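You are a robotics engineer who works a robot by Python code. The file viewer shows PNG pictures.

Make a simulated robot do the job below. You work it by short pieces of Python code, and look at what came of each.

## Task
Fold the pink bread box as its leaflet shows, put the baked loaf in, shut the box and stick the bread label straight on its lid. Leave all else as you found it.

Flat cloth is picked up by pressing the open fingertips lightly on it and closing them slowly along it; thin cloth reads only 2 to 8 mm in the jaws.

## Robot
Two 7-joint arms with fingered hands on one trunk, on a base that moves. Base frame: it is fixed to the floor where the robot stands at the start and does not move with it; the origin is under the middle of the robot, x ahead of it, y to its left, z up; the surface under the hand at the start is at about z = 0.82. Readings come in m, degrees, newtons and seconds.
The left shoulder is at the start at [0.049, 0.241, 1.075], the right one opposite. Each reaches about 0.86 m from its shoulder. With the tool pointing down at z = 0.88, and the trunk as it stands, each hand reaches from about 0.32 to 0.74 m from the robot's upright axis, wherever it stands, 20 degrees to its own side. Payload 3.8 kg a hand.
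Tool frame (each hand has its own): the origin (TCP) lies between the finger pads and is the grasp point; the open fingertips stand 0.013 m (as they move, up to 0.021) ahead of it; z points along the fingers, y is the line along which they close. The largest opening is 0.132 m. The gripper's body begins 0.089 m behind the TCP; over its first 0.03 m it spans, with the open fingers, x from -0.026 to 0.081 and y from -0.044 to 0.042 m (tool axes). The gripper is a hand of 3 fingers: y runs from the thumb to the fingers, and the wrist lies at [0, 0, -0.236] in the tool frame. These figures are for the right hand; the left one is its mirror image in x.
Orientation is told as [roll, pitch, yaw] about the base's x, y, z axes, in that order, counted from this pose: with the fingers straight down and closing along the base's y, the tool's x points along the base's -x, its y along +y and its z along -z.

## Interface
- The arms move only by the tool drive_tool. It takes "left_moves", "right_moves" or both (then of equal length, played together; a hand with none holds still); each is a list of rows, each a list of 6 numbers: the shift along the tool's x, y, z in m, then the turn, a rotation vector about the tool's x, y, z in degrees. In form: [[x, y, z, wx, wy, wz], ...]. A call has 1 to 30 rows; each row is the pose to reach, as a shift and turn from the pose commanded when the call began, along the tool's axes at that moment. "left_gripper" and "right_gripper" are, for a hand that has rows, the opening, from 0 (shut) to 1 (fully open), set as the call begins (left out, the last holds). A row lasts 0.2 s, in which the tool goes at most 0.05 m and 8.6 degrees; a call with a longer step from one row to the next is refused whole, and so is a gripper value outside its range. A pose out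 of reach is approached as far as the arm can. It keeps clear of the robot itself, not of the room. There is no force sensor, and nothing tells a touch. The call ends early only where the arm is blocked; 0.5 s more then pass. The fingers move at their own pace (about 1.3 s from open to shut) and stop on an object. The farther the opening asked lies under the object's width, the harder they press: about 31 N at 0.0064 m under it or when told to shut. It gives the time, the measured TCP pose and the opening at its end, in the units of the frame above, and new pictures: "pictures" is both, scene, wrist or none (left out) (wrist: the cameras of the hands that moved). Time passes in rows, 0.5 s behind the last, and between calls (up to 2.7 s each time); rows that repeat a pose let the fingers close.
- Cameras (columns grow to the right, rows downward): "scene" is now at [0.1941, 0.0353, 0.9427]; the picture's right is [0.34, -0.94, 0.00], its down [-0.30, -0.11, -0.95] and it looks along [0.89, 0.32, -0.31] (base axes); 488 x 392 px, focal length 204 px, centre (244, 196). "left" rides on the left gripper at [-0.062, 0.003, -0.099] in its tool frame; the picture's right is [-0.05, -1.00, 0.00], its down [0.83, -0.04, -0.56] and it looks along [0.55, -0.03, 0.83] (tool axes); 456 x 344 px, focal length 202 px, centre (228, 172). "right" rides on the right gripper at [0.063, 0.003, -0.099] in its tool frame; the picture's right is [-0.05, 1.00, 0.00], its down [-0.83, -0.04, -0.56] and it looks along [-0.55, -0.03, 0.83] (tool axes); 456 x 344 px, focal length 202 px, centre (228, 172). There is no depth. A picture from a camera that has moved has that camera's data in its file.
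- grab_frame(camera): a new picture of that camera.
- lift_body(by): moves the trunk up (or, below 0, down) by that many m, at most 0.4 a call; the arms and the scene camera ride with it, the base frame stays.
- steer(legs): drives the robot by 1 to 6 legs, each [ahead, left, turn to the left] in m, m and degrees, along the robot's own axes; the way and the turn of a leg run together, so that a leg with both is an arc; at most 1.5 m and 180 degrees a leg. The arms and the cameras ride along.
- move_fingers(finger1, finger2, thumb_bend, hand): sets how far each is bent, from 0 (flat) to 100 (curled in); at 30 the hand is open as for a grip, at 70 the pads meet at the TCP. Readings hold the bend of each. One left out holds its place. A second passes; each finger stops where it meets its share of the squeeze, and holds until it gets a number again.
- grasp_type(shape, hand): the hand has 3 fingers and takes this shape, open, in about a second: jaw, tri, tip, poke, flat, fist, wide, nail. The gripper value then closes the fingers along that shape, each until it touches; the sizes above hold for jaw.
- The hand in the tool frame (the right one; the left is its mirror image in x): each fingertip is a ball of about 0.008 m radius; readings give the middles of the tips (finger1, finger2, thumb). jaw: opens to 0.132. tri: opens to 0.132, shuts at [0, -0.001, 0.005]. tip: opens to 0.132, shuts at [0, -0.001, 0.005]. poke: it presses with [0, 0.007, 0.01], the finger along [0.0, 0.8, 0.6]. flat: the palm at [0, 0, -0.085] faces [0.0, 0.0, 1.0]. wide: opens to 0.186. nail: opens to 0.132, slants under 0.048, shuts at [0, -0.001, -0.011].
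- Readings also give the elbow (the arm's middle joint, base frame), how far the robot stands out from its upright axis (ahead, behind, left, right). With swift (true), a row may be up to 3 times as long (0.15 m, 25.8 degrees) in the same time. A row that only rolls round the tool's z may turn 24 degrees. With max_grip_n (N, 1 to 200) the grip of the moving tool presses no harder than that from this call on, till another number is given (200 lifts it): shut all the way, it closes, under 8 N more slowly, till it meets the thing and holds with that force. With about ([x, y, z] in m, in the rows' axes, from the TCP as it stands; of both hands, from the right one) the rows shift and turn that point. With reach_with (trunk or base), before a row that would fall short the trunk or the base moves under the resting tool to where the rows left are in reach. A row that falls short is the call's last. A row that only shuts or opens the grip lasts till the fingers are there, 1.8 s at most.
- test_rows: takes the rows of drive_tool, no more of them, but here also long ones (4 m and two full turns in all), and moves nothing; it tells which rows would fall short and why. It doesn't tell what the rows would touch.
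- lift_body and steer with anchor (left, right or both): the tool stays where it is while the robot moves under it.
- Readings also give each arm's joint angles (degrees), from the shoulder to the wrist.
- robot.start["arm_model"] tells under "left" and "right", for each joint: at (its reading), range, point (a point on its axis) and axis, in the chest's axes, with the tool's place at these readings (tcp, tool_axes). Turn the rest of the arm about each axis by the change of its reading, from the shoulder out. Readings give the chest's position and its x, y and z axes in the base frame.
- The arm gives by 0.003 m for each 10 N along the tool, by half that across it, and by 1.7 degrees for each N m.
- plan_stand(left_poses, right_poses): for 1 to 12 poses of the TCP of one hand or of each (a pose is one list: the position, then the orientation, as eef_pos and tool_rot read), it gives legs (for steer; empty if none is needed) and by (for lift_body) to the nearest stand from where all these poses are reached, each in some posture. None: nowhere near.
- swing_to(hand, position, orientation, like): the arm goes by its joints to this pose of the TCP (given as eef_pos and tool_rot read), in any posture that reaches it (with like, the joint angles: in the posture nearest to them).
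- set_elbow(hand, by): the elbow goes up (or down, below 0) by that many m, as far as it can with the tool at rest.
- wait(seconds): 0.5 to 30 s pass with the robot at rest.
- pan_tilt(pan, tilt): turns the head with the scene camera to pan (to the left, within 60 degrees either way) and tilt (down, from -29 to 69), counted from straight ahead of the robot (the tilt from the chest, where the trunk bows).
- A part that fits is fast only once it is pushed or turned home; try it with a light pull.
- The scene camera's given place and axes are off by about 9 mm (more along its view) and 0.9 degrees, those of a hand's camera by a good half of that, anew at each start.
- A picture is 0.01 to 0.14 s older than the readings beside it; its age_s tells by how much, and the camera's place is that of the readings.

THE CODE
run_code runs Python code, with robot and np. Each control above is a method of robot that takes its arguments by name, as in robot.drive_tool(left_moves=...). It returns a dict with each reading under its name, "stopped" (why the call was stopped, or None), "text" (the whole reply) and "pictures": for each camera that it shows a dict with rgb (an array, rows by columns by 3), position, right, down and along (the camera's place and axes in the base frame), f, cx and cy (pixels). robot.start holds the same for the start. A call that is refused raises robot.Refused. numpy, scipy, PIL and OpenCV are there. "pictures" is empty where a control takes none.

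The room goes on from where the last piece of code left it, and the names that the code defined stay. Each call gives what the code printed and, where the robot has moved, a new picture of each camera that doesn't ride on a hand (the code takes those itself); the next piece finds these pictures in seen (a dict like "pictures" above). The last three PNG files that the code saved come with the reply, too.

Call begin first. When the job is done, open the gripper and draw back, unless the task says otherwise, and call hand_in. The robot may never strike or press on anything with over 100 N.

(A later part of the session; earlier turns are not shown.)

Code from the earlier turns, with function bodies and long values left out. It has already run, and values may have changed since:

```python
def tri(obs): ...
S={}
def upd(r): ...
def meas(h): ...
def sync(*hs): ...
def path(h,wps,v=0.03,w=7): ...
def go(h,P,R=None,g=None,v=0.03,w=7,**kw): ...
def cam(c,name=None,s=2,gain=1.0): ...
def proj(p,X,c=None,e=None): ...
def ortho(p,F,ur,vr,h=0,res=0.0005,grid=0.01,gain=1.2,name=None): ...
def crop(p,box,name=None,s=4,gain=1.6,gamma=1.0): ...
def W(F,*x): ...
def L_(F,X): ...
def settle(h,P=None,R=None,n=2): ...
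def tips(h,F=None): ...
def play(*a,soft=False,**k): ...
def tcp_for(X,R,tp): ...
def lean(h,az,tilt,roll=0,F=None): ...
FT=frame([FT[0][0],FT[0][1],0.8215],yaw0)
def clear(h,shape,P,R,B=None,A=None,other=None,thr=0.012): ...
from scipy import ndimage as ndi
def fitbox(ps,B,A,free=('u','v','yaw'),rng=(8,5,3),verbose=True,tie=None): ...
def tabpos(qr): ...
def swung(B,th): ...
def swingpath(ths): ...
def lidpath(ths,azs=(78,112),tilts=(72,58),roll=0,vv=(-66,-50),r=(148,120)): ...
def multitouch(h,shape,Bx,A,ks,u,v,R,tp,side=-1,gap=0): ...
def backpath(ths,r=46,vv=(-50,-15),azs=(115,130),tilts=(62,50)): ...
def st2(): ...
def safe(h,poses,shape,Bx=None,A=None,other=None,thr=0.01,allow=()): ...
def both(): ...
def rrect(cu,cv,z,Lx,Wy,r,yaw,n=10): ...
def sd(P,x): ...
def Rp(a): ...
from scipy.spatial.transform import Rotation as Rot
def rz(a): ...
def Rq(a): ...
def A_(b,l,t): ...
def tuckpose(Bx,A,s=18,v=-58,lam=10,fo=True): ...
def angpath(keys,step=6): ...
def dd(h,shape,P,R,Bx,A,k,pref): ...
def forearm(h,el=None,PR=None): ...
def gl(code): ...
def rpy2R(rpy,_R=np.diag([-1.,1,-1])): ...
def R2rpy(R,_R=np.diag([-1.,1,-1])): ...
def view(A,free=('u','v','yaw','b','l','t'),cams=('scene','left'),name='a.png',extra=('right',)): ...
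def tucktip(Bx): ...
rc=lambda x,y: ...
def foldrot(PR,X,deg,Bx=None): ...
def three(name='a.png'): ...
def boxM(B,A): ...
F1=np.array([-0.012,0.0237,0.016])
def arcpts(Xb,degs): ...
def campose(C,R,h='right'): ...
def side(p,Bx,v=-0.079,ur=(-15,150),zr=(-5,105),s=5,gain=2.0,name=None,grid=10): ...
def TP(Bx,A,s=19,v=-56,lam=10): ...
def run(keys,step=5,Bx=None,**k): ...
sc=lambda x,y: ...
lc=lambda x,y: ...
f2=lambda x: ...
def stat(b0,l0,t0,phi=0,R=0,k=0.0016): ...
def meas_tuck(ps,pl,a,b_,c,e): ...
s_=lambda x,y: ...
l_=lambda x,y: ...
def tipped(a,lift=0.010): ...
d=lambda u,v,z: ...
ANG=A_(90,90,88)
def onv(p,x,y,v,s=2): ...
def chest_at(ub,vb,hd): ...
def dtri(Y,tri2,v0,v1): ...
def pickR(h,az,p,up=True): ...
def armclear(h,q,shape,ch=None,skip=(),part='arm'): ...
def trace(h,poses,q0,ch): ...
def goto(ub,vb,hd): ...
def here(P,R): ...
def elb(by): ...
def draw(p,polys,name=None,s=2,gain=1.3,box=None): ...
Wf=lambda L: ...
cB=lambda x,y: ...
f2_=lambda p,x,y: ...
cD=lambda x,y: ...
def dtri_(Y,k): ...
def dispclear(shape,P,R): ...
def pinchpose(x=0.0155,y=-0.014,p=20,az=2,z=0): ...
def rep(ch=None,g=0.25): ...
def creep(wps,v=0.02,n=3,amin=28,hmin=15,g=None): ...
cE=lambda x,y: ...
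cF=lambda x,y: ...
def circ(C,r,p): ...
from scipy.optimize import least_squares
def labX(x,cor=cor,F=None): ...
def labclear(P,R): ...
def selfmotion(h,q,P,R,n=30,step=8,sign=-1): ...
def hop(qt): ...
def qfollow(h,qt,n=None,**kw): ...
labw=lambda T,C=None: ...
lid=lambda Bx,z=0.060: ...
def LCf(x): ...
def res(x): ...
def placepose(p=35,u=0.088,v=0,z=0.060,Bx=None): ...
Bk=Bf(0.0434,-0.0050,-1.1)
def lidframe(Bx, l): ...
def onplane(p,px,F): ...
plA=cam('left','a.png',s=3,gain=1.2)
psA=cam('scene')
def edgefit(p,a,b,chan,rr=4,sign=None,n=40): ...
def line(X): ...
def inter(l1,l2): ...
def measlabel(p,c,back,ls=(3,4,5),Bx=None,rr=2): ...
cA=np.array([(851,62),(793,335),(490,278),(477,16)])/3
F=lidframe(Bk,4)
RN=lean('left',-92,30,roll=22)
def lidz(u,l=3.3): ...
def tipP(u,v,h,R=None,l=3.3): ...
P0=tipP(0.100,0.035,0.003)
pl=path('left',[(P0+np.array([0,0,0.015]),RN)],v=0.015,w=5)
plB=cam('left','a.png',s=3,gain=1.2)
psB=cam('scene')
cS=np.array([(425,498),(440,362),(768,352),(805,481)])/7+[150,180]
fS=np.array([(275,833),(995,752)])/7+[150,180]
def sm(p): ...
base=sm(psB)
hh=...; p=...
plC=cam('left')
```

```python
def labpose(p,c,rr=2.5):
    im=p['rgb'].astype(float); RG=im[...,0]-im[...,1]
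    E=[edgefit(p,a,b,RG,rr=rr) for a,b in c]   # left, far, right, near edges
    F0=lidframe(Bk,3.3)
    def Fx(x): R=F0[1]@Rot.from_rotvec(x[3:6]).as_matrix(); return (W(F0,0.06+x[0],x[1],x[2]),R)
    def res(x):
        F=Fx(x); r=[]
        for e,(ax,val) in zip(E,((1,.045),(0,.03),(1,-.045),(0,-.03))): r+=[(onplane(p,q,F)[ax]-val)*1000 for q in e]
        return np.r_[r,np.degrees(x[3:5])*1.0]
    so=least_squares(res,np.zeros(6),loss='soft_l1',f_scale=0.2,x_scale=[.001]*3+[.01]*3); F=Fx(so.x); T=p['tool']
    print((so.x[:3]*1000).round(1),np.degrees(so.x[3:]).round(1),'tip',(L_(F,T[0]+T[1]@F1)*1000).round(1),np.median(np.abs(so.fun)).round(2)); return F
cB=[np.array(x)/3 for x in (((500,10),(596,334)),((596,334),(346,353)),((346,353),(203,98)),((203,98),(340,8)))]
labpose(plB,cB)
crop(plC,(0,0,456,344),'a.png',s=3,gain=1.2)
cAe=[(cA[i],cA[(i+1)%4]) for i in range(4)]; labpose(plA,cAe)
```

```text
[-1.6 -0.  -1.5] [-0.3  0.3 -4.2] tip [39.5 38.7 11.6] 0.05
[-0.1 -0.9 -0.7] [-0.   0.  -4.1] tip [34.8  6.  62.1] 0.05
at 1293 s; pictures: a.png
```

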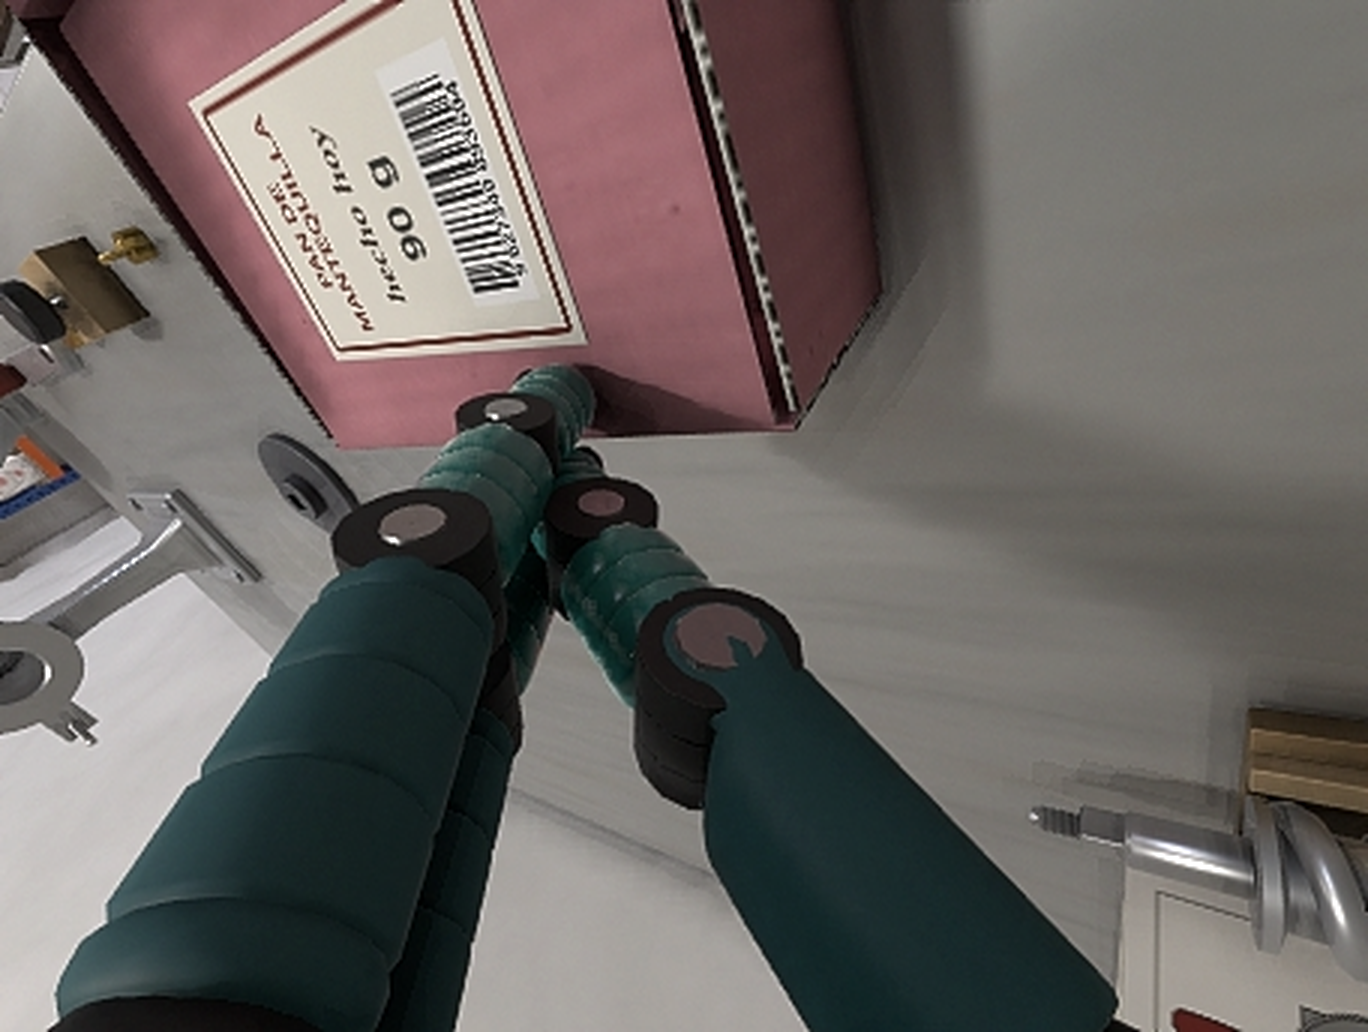

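```python
cC=[np.array(x)/3 for x in (((480,10),(588,345)),((588,345),(337,361)),((337,361),(189,104)),((189,104),(330,8)))]
FC=labpose(plC,cC)
def edges_from(p,F):
    q=proj(p,np.array([W(F,u,v,0) for u,v in ((-0.03,0.045),(0.03,0.045),(0.03,-0.045),(-0.03,-0.045))])); out=[]
    for i in range(4):
        a,b=q[i],q[(i+1)%4]; ts=[t for t in np.linspace(0,1,101) if 5<(a+(b-a)*t)[1]<339 and 5<(a+(b-a)*t)[0]<451]
        out.append((a+(b-a)*ts[0],a+(b-a)*ts[-1]))
    return out
hh=-0.001
play(L=[(tipP(u,0.034,hh),RN) for u in np.linspace(0.100,0.0925,9)],quiet=True)
p=cam('scene'); print((sm(p)-base).round(2),(tips('left',Bk)[0]*1000).round(1))
plD=cam('left','a.png',s=3,gain=1.2); crop(p,(150,180,330,320),'b.png',s=7,gain=1.4)
```

```text
[-1.6 -0.4 -0.1] [-0.3  0.2 -4.1] tip [38.8 39.5  6.9] 0.05
[0.78 0.76 0.19 0.3  0.08] [90.8 34.8 65.4]
at 1295 s; pictures: scene, a.png, b.png
```

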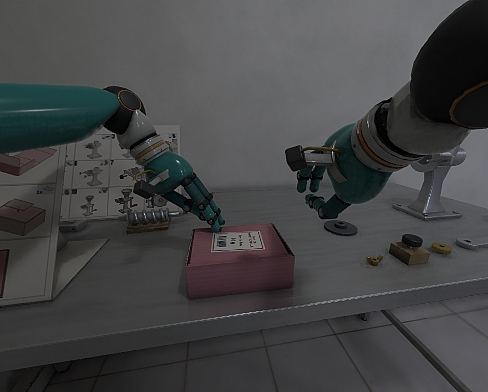

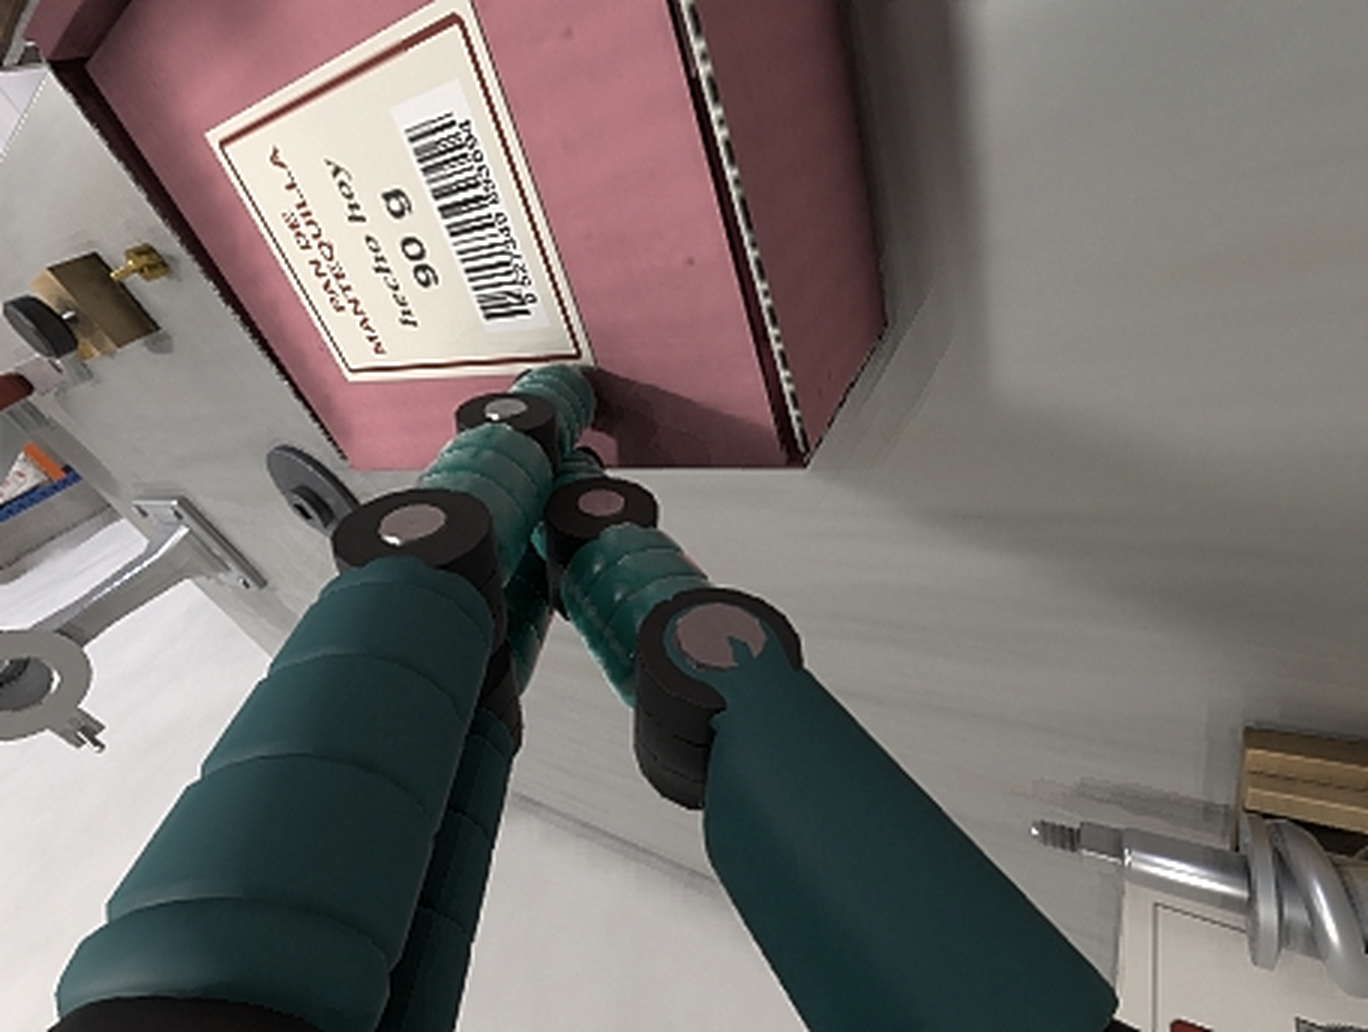

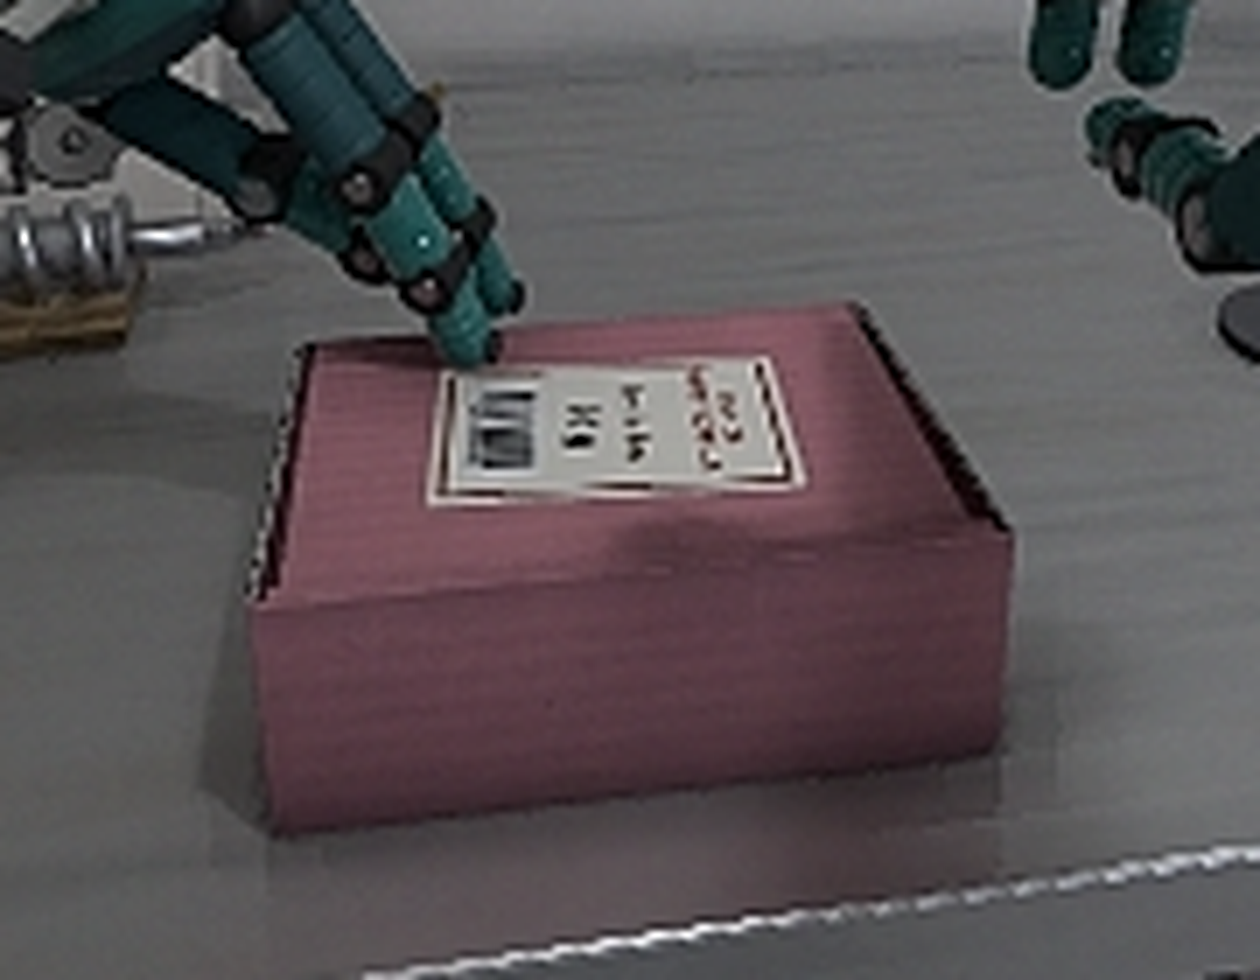

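```python
def relmeas(p,c,back,side=None):
    F=labpose(p,c); im=p['rgb'].astype(float); RG=im[...,0]-im[...,1]
    Eb=np.vstack([edgefit(p,np.array(a),np.array(b),RG,rr=3) for a,b in back]); m,t=line(np.array([onplane(p,x,F)[:2] for x in Eb])*1000)
    t=t*np.sign(t[1]); ang=np.degrees(np.arctan2(t[0],t[1])); dist=m[0]*t[1]-m[1]*t[0]
    print('   label turn vs back edge %.2f deg, centre to back edge %.1f mm'%(ang,dist)); return F
s3=lambda L:[np.array(x)/3 for x in L]
relmeas(plA,cAe,s3([((905,422),(610,381)),((510,367),(412,354))]))
relmeas(plC,cC,s3([((790,429),(610,436)),((435,445),(342,448))]))
cD=s3((((472,5),(597,366)),((515,372),(348,381)),((348,381),(204,134)),((204,134),(425,3))))
FD=relmeas(plD,cD,s3([((800,467),(610,467)),((420,469),(355,469))]))
```

```text
[-0.1 -0.9 -0.7] [-0.   0.  -4.1] tip [34.8  6.  62.1] 0.05
   label turn vs back edge -4.07 deg, centre to back edge 53.5 mm
[-1.6 -0.4 -0.1] [-0.3  0.2 -4.1] tip [38.8 39.5  6.9] 0.05
   label turn vs back edge -3.92 deg, centre to back edge 53.5 mm
[-3.5 -0.4 -0.8] [-0.3  0.2 -3.5] tip [33.1 38.7  8. ] 0.05
   label turn vs back edge -3.51 deg, centre to back edge 55.6 mm
at 1295 s; pictures: none, as the robot has not moved
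```

```python
def autom(p,Fprev,backv=((0.07,0.03),(-0.03,-0.07))):
    F=labpose(p,edges_from(p,Fprev),rr=5); 
    c=edges_from(p,F); F=labpose(p,c,rr=2); return F
play(L=[(tipP(u,0.034,hh),RN) for u in np.linspace(0.0925,0.0895,6)],quiet=True)
p=cam('scene'); print((sm(p)-base).round(2),(tips('left',Bk)[0]*1000).round(1))
plE=cam('left','a.png',s=3,gain=1.2)
FE=autom(plE,(FD[0]+d(-0.002,0,0),FD[1]))
```

```text
[ 1.41  1.47  0.13  0.24 -0.21] [86.6 35.1 63.6]
[-4.7 -2.   0.1] [-0.6  0.  -3.1] tip [30.3 40.1  5.7] 0.09
[-4.6 -1.7  0.3] [-0.5  0.1 -3.3] tip [30.  40.   5.4] 0.07
at 1297 s; pictures: scene, a.png
```

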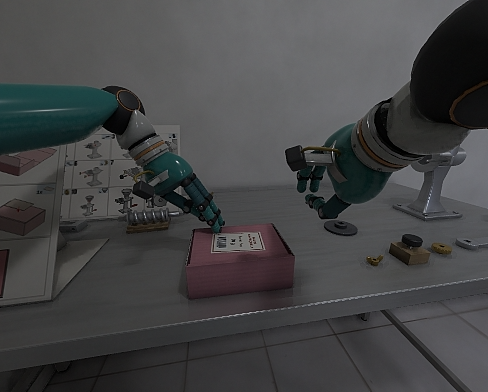

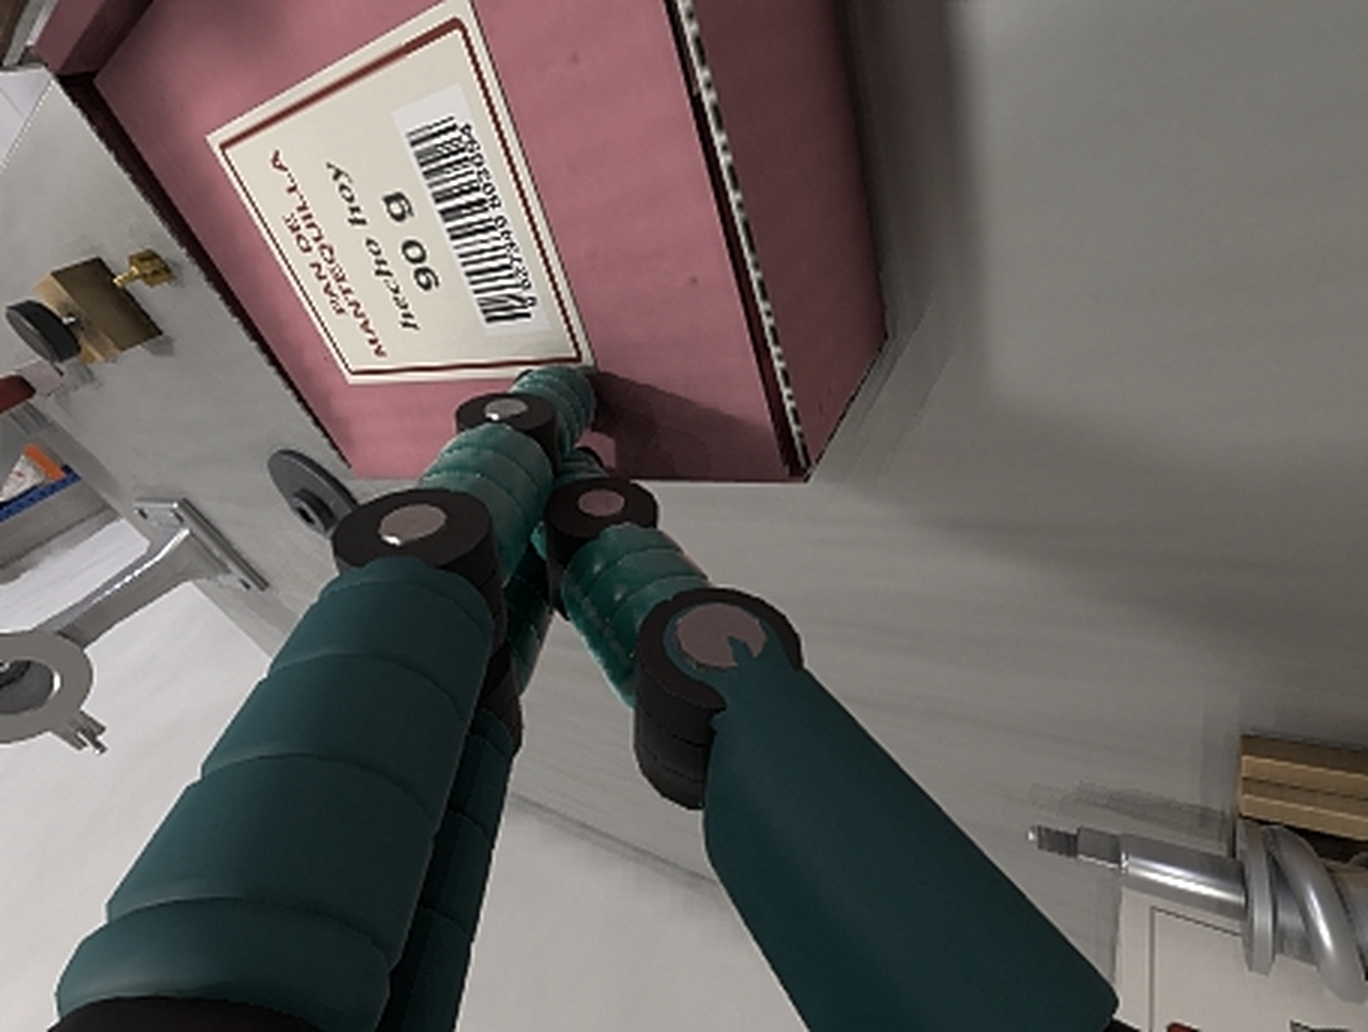

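```python
FE=relmeas(plE,s3((((472,5),(597,368)),((515,374),(349,384)),((349,384),(205,136)),((205,136),(430,3)))),s3([((800,481),(620,480)),((415,480),(358,480))]))
upd(robot.grasp_type(shape='flat',hand='right')); sync('right'); print(S['right_fingertips'])
F1R=np.array([0.012,0.0237,0.016])
RNR=lean('right',80,30,roll=-25)
def tipPR(u,v,h,l=3.5): return tcp_for(W(Bk,u,v,lidz(u,l)+0.008+h),RNR,F1R)
P0=tipPR(0.013,-0.036,0.003)
print((((P0+np.array([[0.012,0.0237,0.016],[-0.012,0.0237,0.016],[0,0.021,0.002]])@RNR.T)-Bk[0])@Bk[1]*1000).round(1))
print(clear('right','flat',P0,RNR,Bk,A_(90,93.5,85),other=('flat',*meas('left')),thr=0.03))
pp=path('right',[(P0+d(0.01,-0.08,0.08),RNR),(P0+d(0.004,0,0.025),RNR)],v=0.02,w=7)
safe('right',pp,'flat',Bk,ANG,other=('flat',*meas('left')),thr=0.012)
for (P,R),(q,e,el) in list(zip(pp,trace('right',pp,S['right_joint angles'],None)))[::3]: print(q.round(0),L_(FT,el).round(2),armclear('right',q,'flat',part='all')[0])
```

```text
[-4.5 -1.4  0.6] [-0.4  0.3 -3.6] tip [29.7 39.8  5.1] 0.04
   label turn vs back edge -3.32 deg, centre to back edge 57.8 mm
[[0.0121, 0.0226, 0.0154], [-0.0121, 0.0225, 0.0159], [-0.0003, 0.0215, 0.002]]
[[ 13.  -36.   64.8]
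 [ 35.8 -30.7  69.9]
 [ 24.1 -42.5  78.3]]
['sR/thm 26', 'eR/f1tip 11', 'f/f1tip 12', 'r/f1tip 6', 'i/f1tip 6', 'l/f1tip 2', 't/f1tip 8']
[ 52.  60. -45. 134.  21. -82.  69.] [-0.21 -0.42  0.23] (144, 'table/f1tip')
[ 55.  73. -48. 132.  36. -60.  51.] [-0.23 -0.46  0.29] (143, 'table/f1tip')
[ 57.  79. -48. 125.  60. -46.  18.] [-0.24 -0.47  0.32] (142, 'table/f1tip')
[ 59.  78. -46. 115.  86. -49. -22.] [-0.23 -0.47  0.33] (140, 'table/f1tip')
[ 62.  71. -42. 104.  99. -65. -51.] [-0.21 -0.45  0.31] (139, 'table/f1tip')
[ 69.  67. -49.  97. 103. -72. -64.] [-0.18 -0.43  0.32] (127, 'table/f1tip')
[ 70.  61. -53.  98.  97. -68. -58.] [-0.16 -0.41  0.3 ] (94, 'table/f1tip')
at 1298 s; pictures: scene
```

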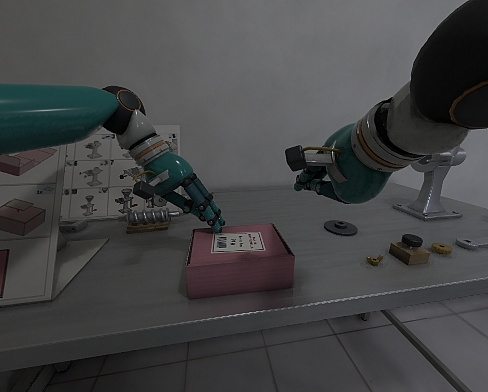

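```python
play(Rr=pp); settle('right',*pp[-1])
go('right',tipPR(0.015,-0.036,0.003),RNR,v=0.004); upd(robot.wait(seconds=0.5))
print(tips('right',Bk)*1000)
prF=cam('right','a.png',s=3,gain=1.2); psF=cam('scene'); crop(psF,(150,180,330,320),'b.png',s=7,gain=1.4); print((sm(psF)-base).round(2))
```

```text
right [0.3026, -0.0725, 0.9173] [28.0, -12.4, 17.6] gap 0.0003 err [-0.9  2.3  0.3] elb [0.1052, -0.4222, 1.0927] q [66.3, 56.8, -48.0, 98.5, 91.3, -70.2, -56.1]
right [0.3012, -0.0755, 0.8918] [27.7, -12.3, 17.6] gap 0.0003 err [-0.3 -0.6 -0.3] elb [0.1041, -0.4243, 1.0785] q [64.2, 55.9, -49.0, 97.6, 89.5, -68.6, -57.3]
[[ 15.19   -36.2418  65.3397]
 [ 37.9675 -32.1547  69.6639]
 [ 25.6641 -41.7407  78.6463]]
[ 1.11  1.96 -0.05  1.09 -0.6 ]
at 1307 s; pictures: scene, a.png, b.png
```

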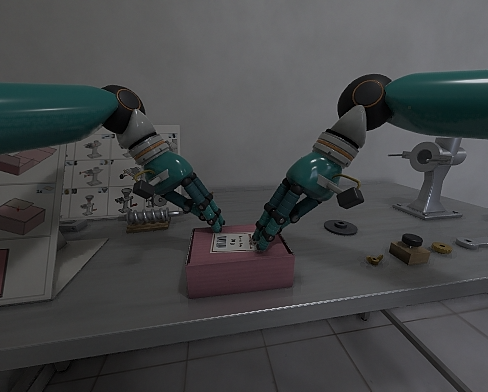

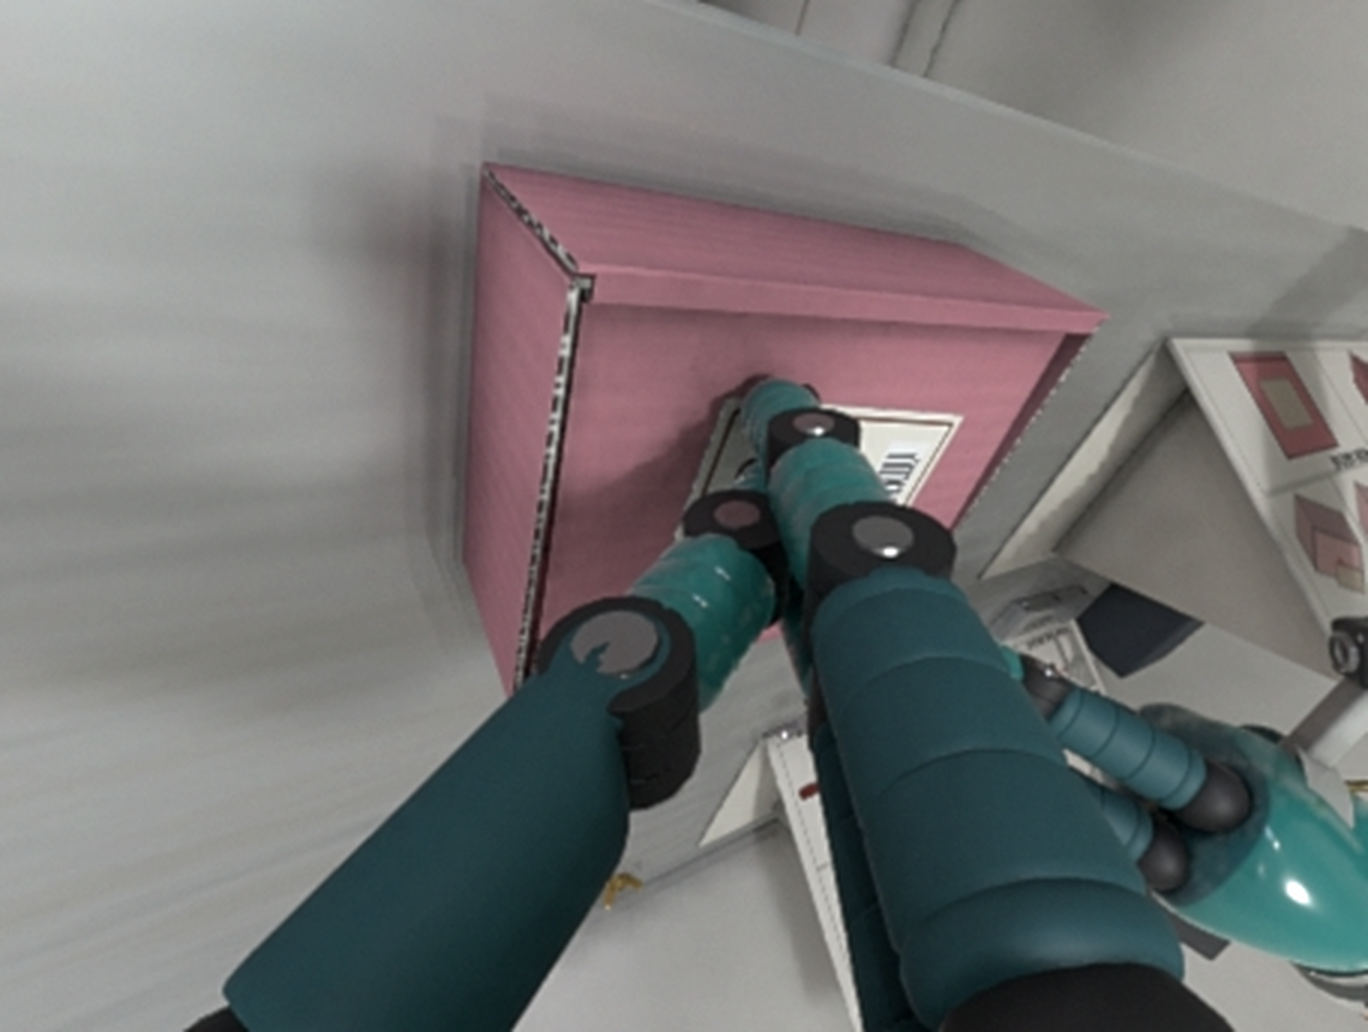

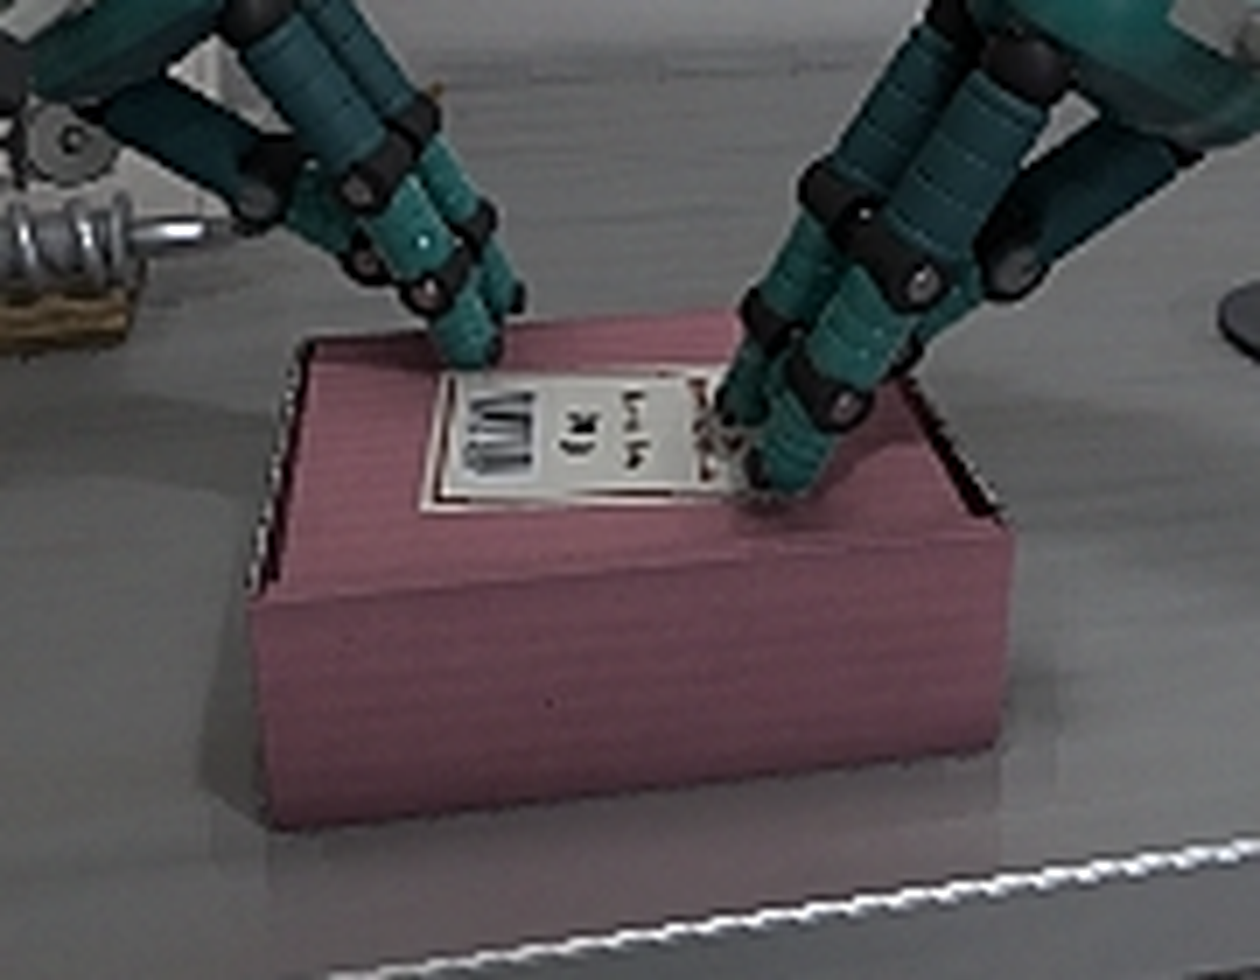

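```python
plF=cam('left','a.png',s=3,gain=1.2)
crop(prF,(220,100,330,190),'b.png',s=10,gain=1.3)
```

```text
at 1307 s; pictures: a.png, b.png
```

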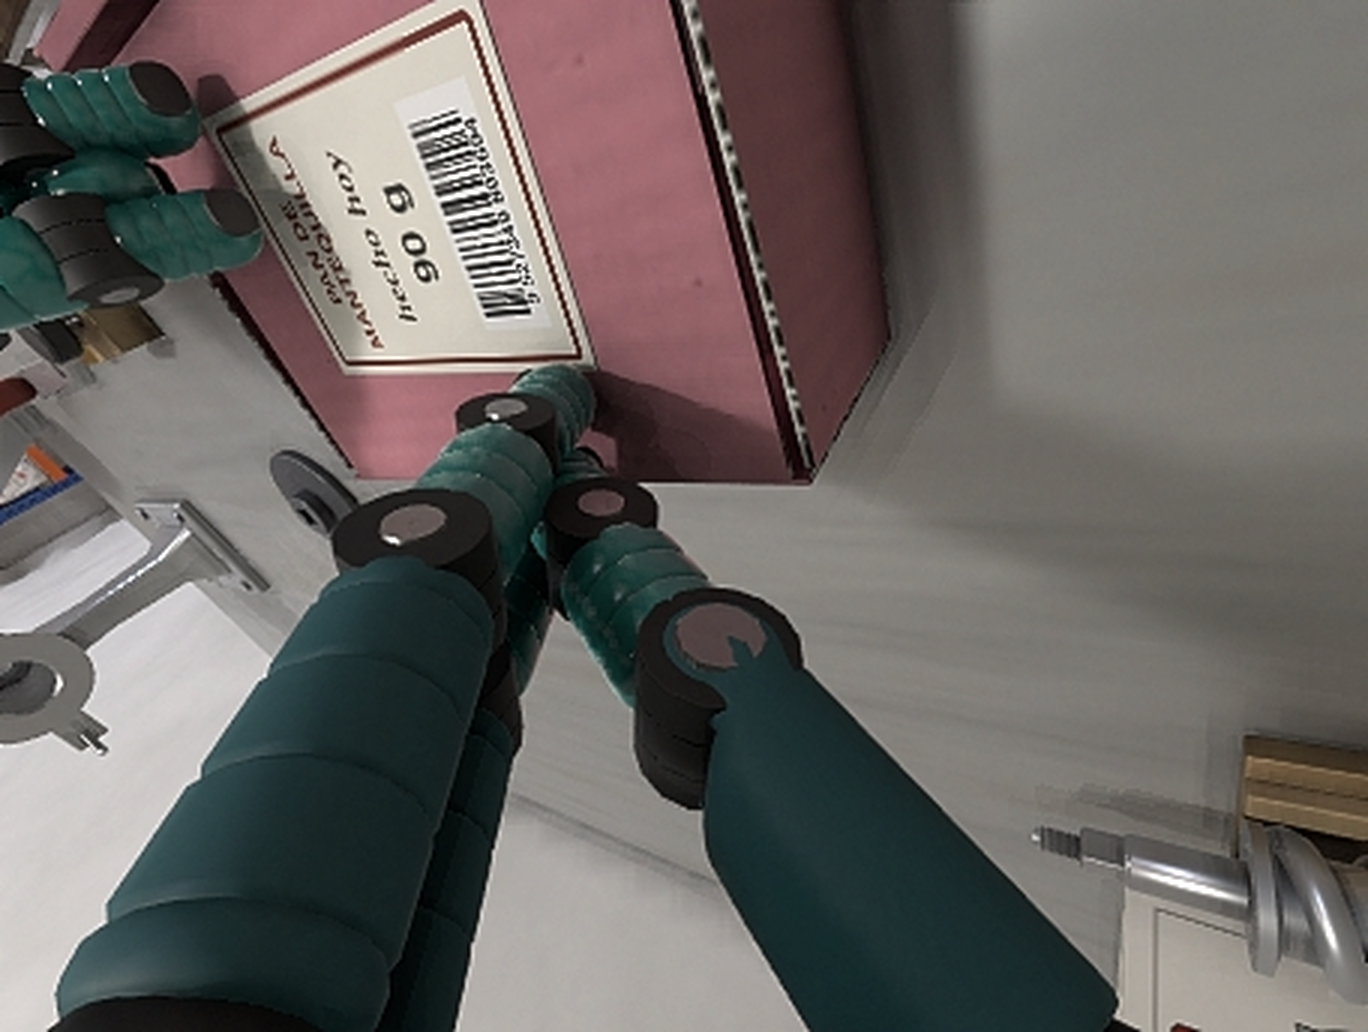

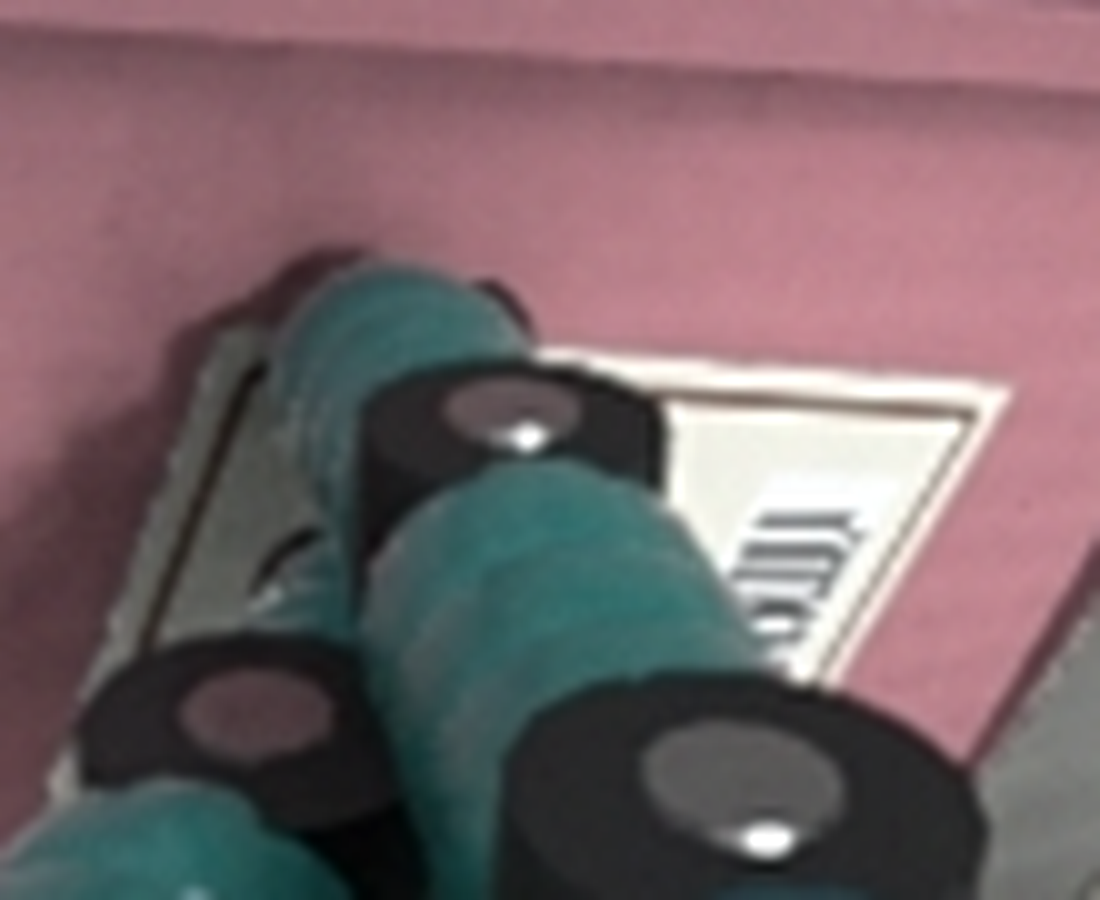

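```python
backE=s3([((800,483),(620,482)),((415,480),(360,480))])
FF=relmeas(plF,s3((((482,5),(597,369)),((515,372),(343,374)),((343,374),(270,245)),((235,108),(445,3)))),backE)
T=meas('right'); print('right tip in label frame',(L_(FF,T[0]+T[1]@F1R)*1000).round(1))
X,e=tri([(plF,165/3,118/3),(psF,788/7+150,468/7+180)]); print((L_(FF,X)*1000).round(1),e)
# label as the right camera sees it
F=lidframe(Bk,3.6); print([(onplane(prF,np.array(c)/10+[220,100],F)*1000).round(1) for c in ((232,328),(1015,385))],(L_(F,T[0]+T[1]@F1R)*1000).round(1))
BR,_=fitbox([prF],Bk,ANG,free=('u','v','z','yaw'))
```

```text
[-6.2 -0.9  0.4] [-0.5  0.2 -5.2] tip [31.2 40.2  6.3] 0.05
   label turn vs back edge -4.95 deg, centre to back edge 59.9 mm
right tip in label frame [-35.3 -39.    9.8]
[-31.4 -38.5   8.1] [[1.8, -2.1], [0.4, -1.0]]
[array([ 18.1, -41.1,   0. ]), array([26.1, 46.4,  0. ])] [ 15.2 -36.4  11.2]
fit {'u': 41.7, 'v': -4.0, 'z': -1.6, 'yaw': -1.2} med 0.09 {'floor': 53, 'sL': 16, 'f': 43, 'r': 2, 'b': 9, 'l': 15, 'sR': 29}
at 1307 s; pictures: none, as the robot has not moved
```

```python
def track(p,F0,x0,rr=4):
    im=p['rgb'].astype(float); RG=im[...,0]-im[...,1]; x=np.array(x0,float)
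    def Fx(x): return (W(F0,x[0]/1000,x[1]/1000,0),F0[1]@rz(x[2]))
    segs=(((-0.026,0.045),(0.027,0.045),1,45),((0.03,0.018),(0.03,-0.043),0,30),((0.028,-0.045),(0.008,-0.045),1,-45),((-0.03,-0.025),(-0.03,0.035),0,-30))
    for r_ in (rr,2):
        F=Fx(x); D=[]
        for a,b,ax,val in segs:
            qa,qb=proj(p,W(F,*a,0)),proj(p,W(F,*b,0)); e=edgefit(p,qa,qb,RG,rr=r_,n=30); e=e[e[:,1]>3]
            D.append((np.array([W(F0,*onplane(p,q,F0)) for q in e]),ax,val))
        so=least_squares(lambda x:np.concatenate([((X-Fx(x)[0])@Fx(x)[1])[:,ax]*1000-val for X,ax,val in D]),x,loss='cauchy',f_scale=0.3); x=so.x
    return x,np.median(np.abs(so.fun))
def lcam():
    p=cam('left'); 
    for k in ('position','right','down','along'): p[k]=plF[k]
    return p
x,e=track(plF,FF,[0,0,0]); print(x,e); x00=x.copy()
hR=-0.0012
play(Rr=path('right',[(tipPR(0.0115,-0.036,0.002),RNR),(tipPR(0.0115,-0.036,hR),RNR)],v=0.0015),quiet=True)
uR=0.0115
for i in range(9):
    p=lcam(); x,e=track(p,FF,x); ang=-4.95+x[2]-x00[2]; print(round(uR*1000,1),x.round(2),'angle %.2f'%ang,round(e,2),(tips('right',Bk)[0]*1000).round(1))
    if ang>-0.35 or e>0.5: break
    st=0.003 if i==0 else min(0.002,max(0.0004,np.radians(-ang)*0.075*0.9))
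    play(Rr=[(tipPR(uR+st*t,-0.036+0.0*t,hR),RNR) for t in (0.33,0.66,1)],quiet=True); uR+=st
crop(p,(0,0,456,344),'a.png',s=3,gain=1.2); psG=cam('scene'); crop(psG,(150,180,330,320),'b.png',s=7,gain=1.4)
```

```text
[-0.0606 -0.0303  0.0958] 0.057984735772436125
11.5 [-0.01  0.12  0.14] angle -4.90 0.06 [ 11.6 -35.4  61.8]
14.5 [-0.02  0.03  0.15] angle -4.90 0.06 [ 15.  -36.2  61.7]
16.5 [ 0.4  -0.07  0.72] angle -4.32 0.06 [ 16.2 -36.4  60.6]
18.5 [1.33 0.47 1.6 ] angle -3.44 0.07 [ 18.4 -36.2  62.3]
20.5 [1.46 0.52 1.92] angle -3.13 0.06 [ 19.9 -36.1  62.9]
22.5 [1.52 0.62 1.87] angle -3.17 0.03 [ 21.8 -35.9  61.6]
24.5 [1.81 0.43 1.83] angle -3.22 0.16 [ 24.6 -35.   62.9]
26.5 [1.55 0.67 1.9 ] angle -3.15 0.05 [ 25.8 -37.3  63.6]
28.5 [1.51 0.52 1.89] angle -3.16 0.06 [ 28.8 -36.1  63.9]
at 1316 s; pictures: scene, a.png, b.png
```

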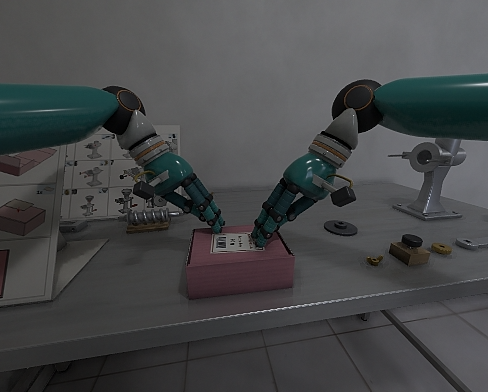

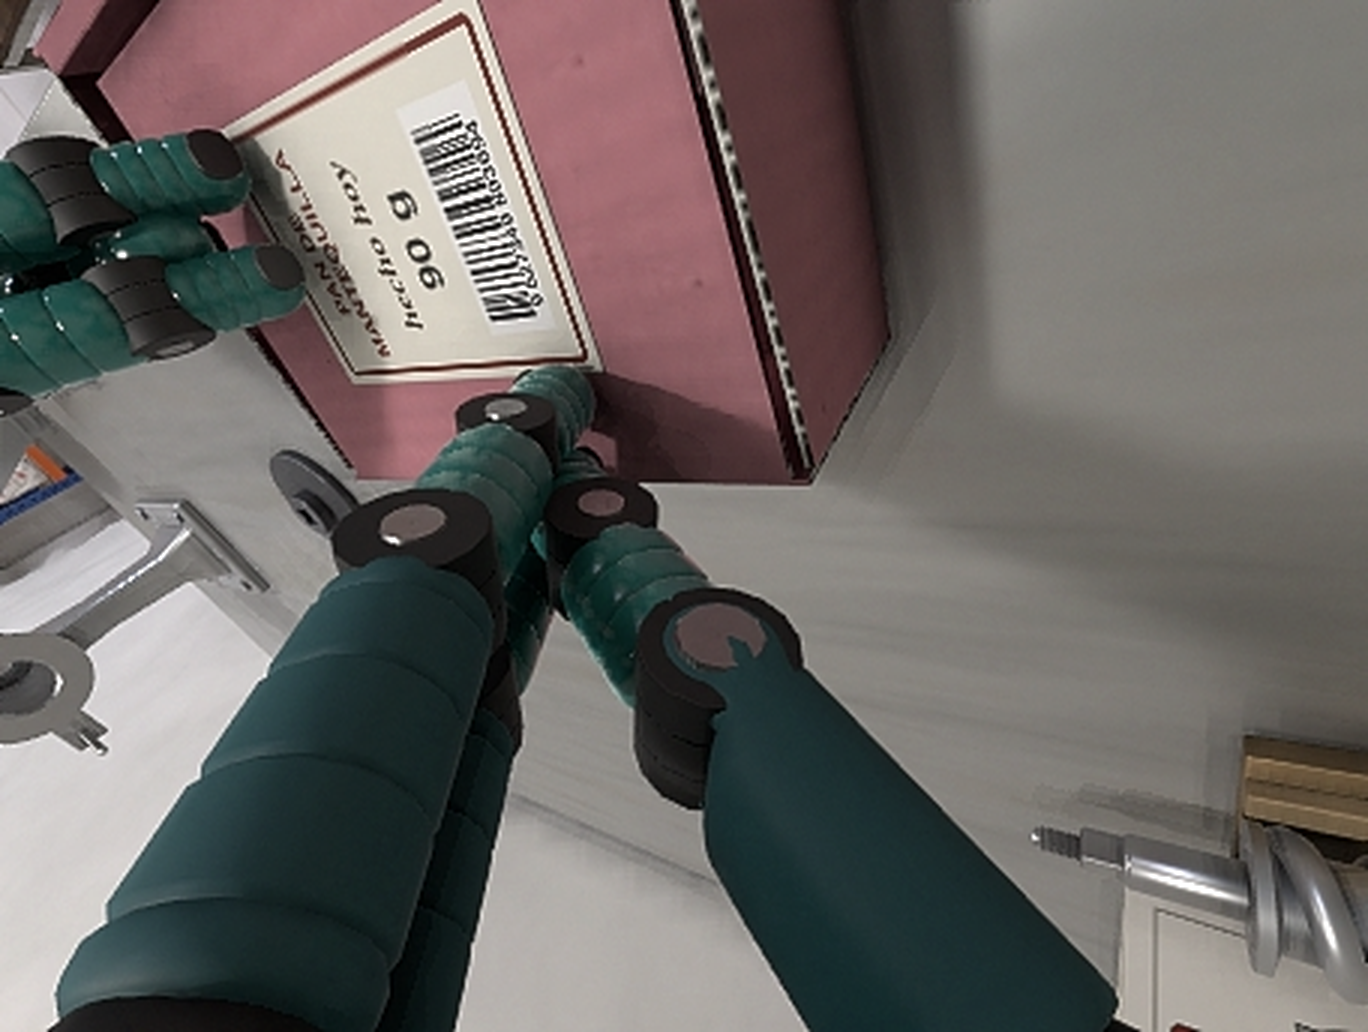

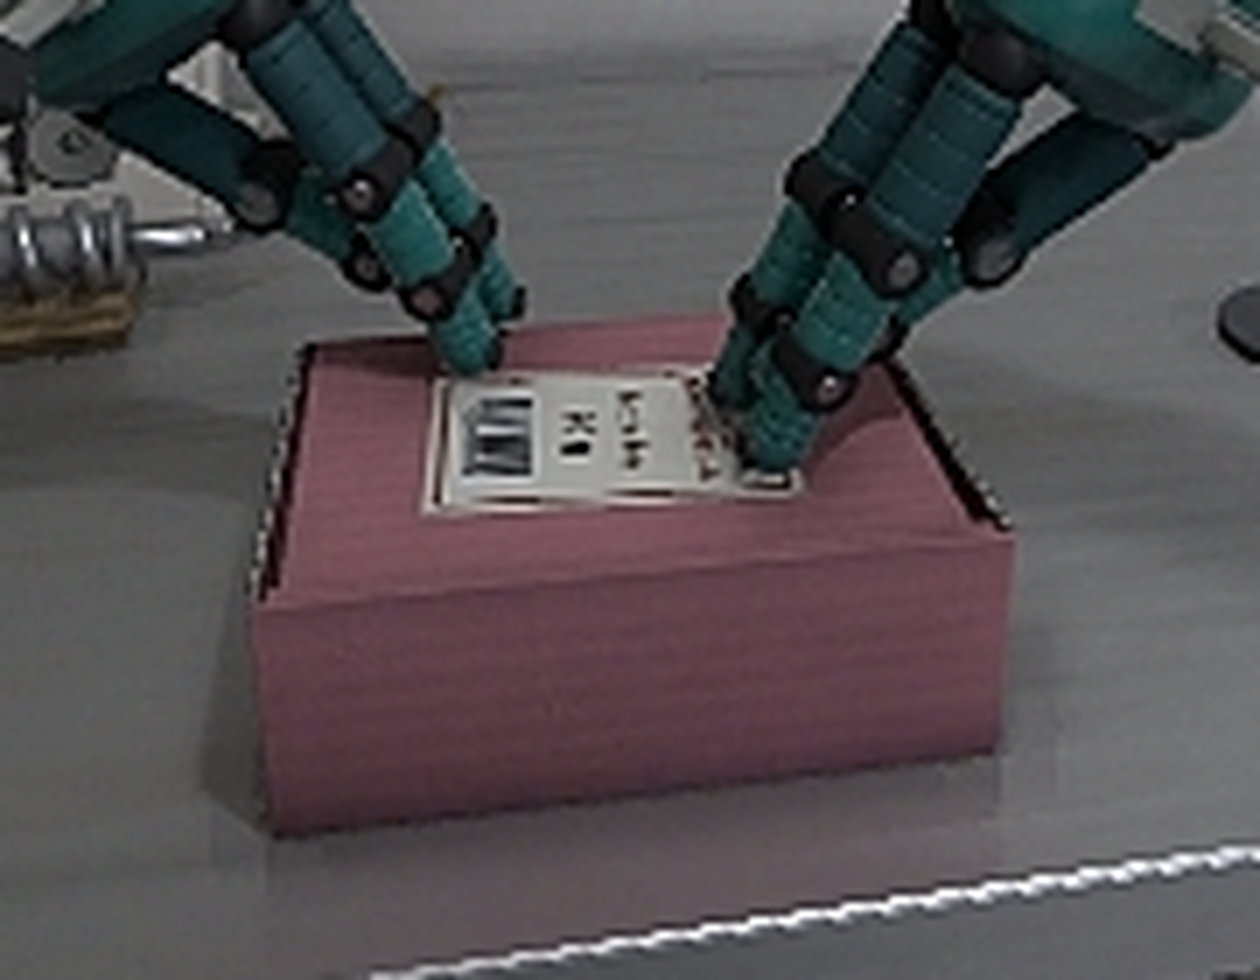

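```python
hR=-0.0021
play(Rr=path('right',[(tipPR(uR,-0.036,0.0015),RNR),(tipPR(0.0135,-0.036,0.0015),RNR),(tipPR(0.0135,-0.036,hR),RNR)],v=0.003),quiet=True)
uR=0.0135; last=None; stall=0
for i in range(9):
    p=lcam(); x,e=track(p,FF,x); ang=-4.95+x[2]-x00[2]; print(round(uR*1000,1),x.round(2),'angle %.2f'%ang,round(e,2),(tips('right',Bk)[0]*1000).round(1))
    if ang>-0.35 or e>0.5: break
    if last is not None and uR>0.020 and ang-last<0.1: break
    last=ang
    st=0.002 if i==0 else min(0.0016,max(0.0004,np.radians(-ang)*0.075*0.9))
    play(Rr=[(tipPR(uR+st*t,-0.036,hR),RNR) for t in (0.33,0.66,1)],quiet=True); uR+=st
crop(p,(0,0,456,344),'a.png',s=3,gain=1.2); psG=cam('scene'); crop(psG,(150,180,330,320),'b.png',s=7,gain=1.4)
```

```text
13.5 [1.59 0.64 1.88] angle -3.17 0.06 [ 14.2 -36.6  62.3]
15.5 [1.63 0.68 1.92] angle -3.13 0.03 [ 14.4 -37.7  61.4]
17.1 [1.73 0.73 1.91] angle -3.14 0.07 [ 17.1 -37.4  61. ]
18.7 [1.87 0.69 1.86] angle -3.18 0.07 [ 15.8 -36.7  63.6]
20.3 [1.81 0.73 1.98] angle -3.07 0.07 [ 20.1 -36.8  61.4]
21.9 [1.77 0.71 1.91] angle -3.14 0.06 [ 21.5 -36.9  62. ]
at 1322 s; pictures: scene, a.png, b.png
```

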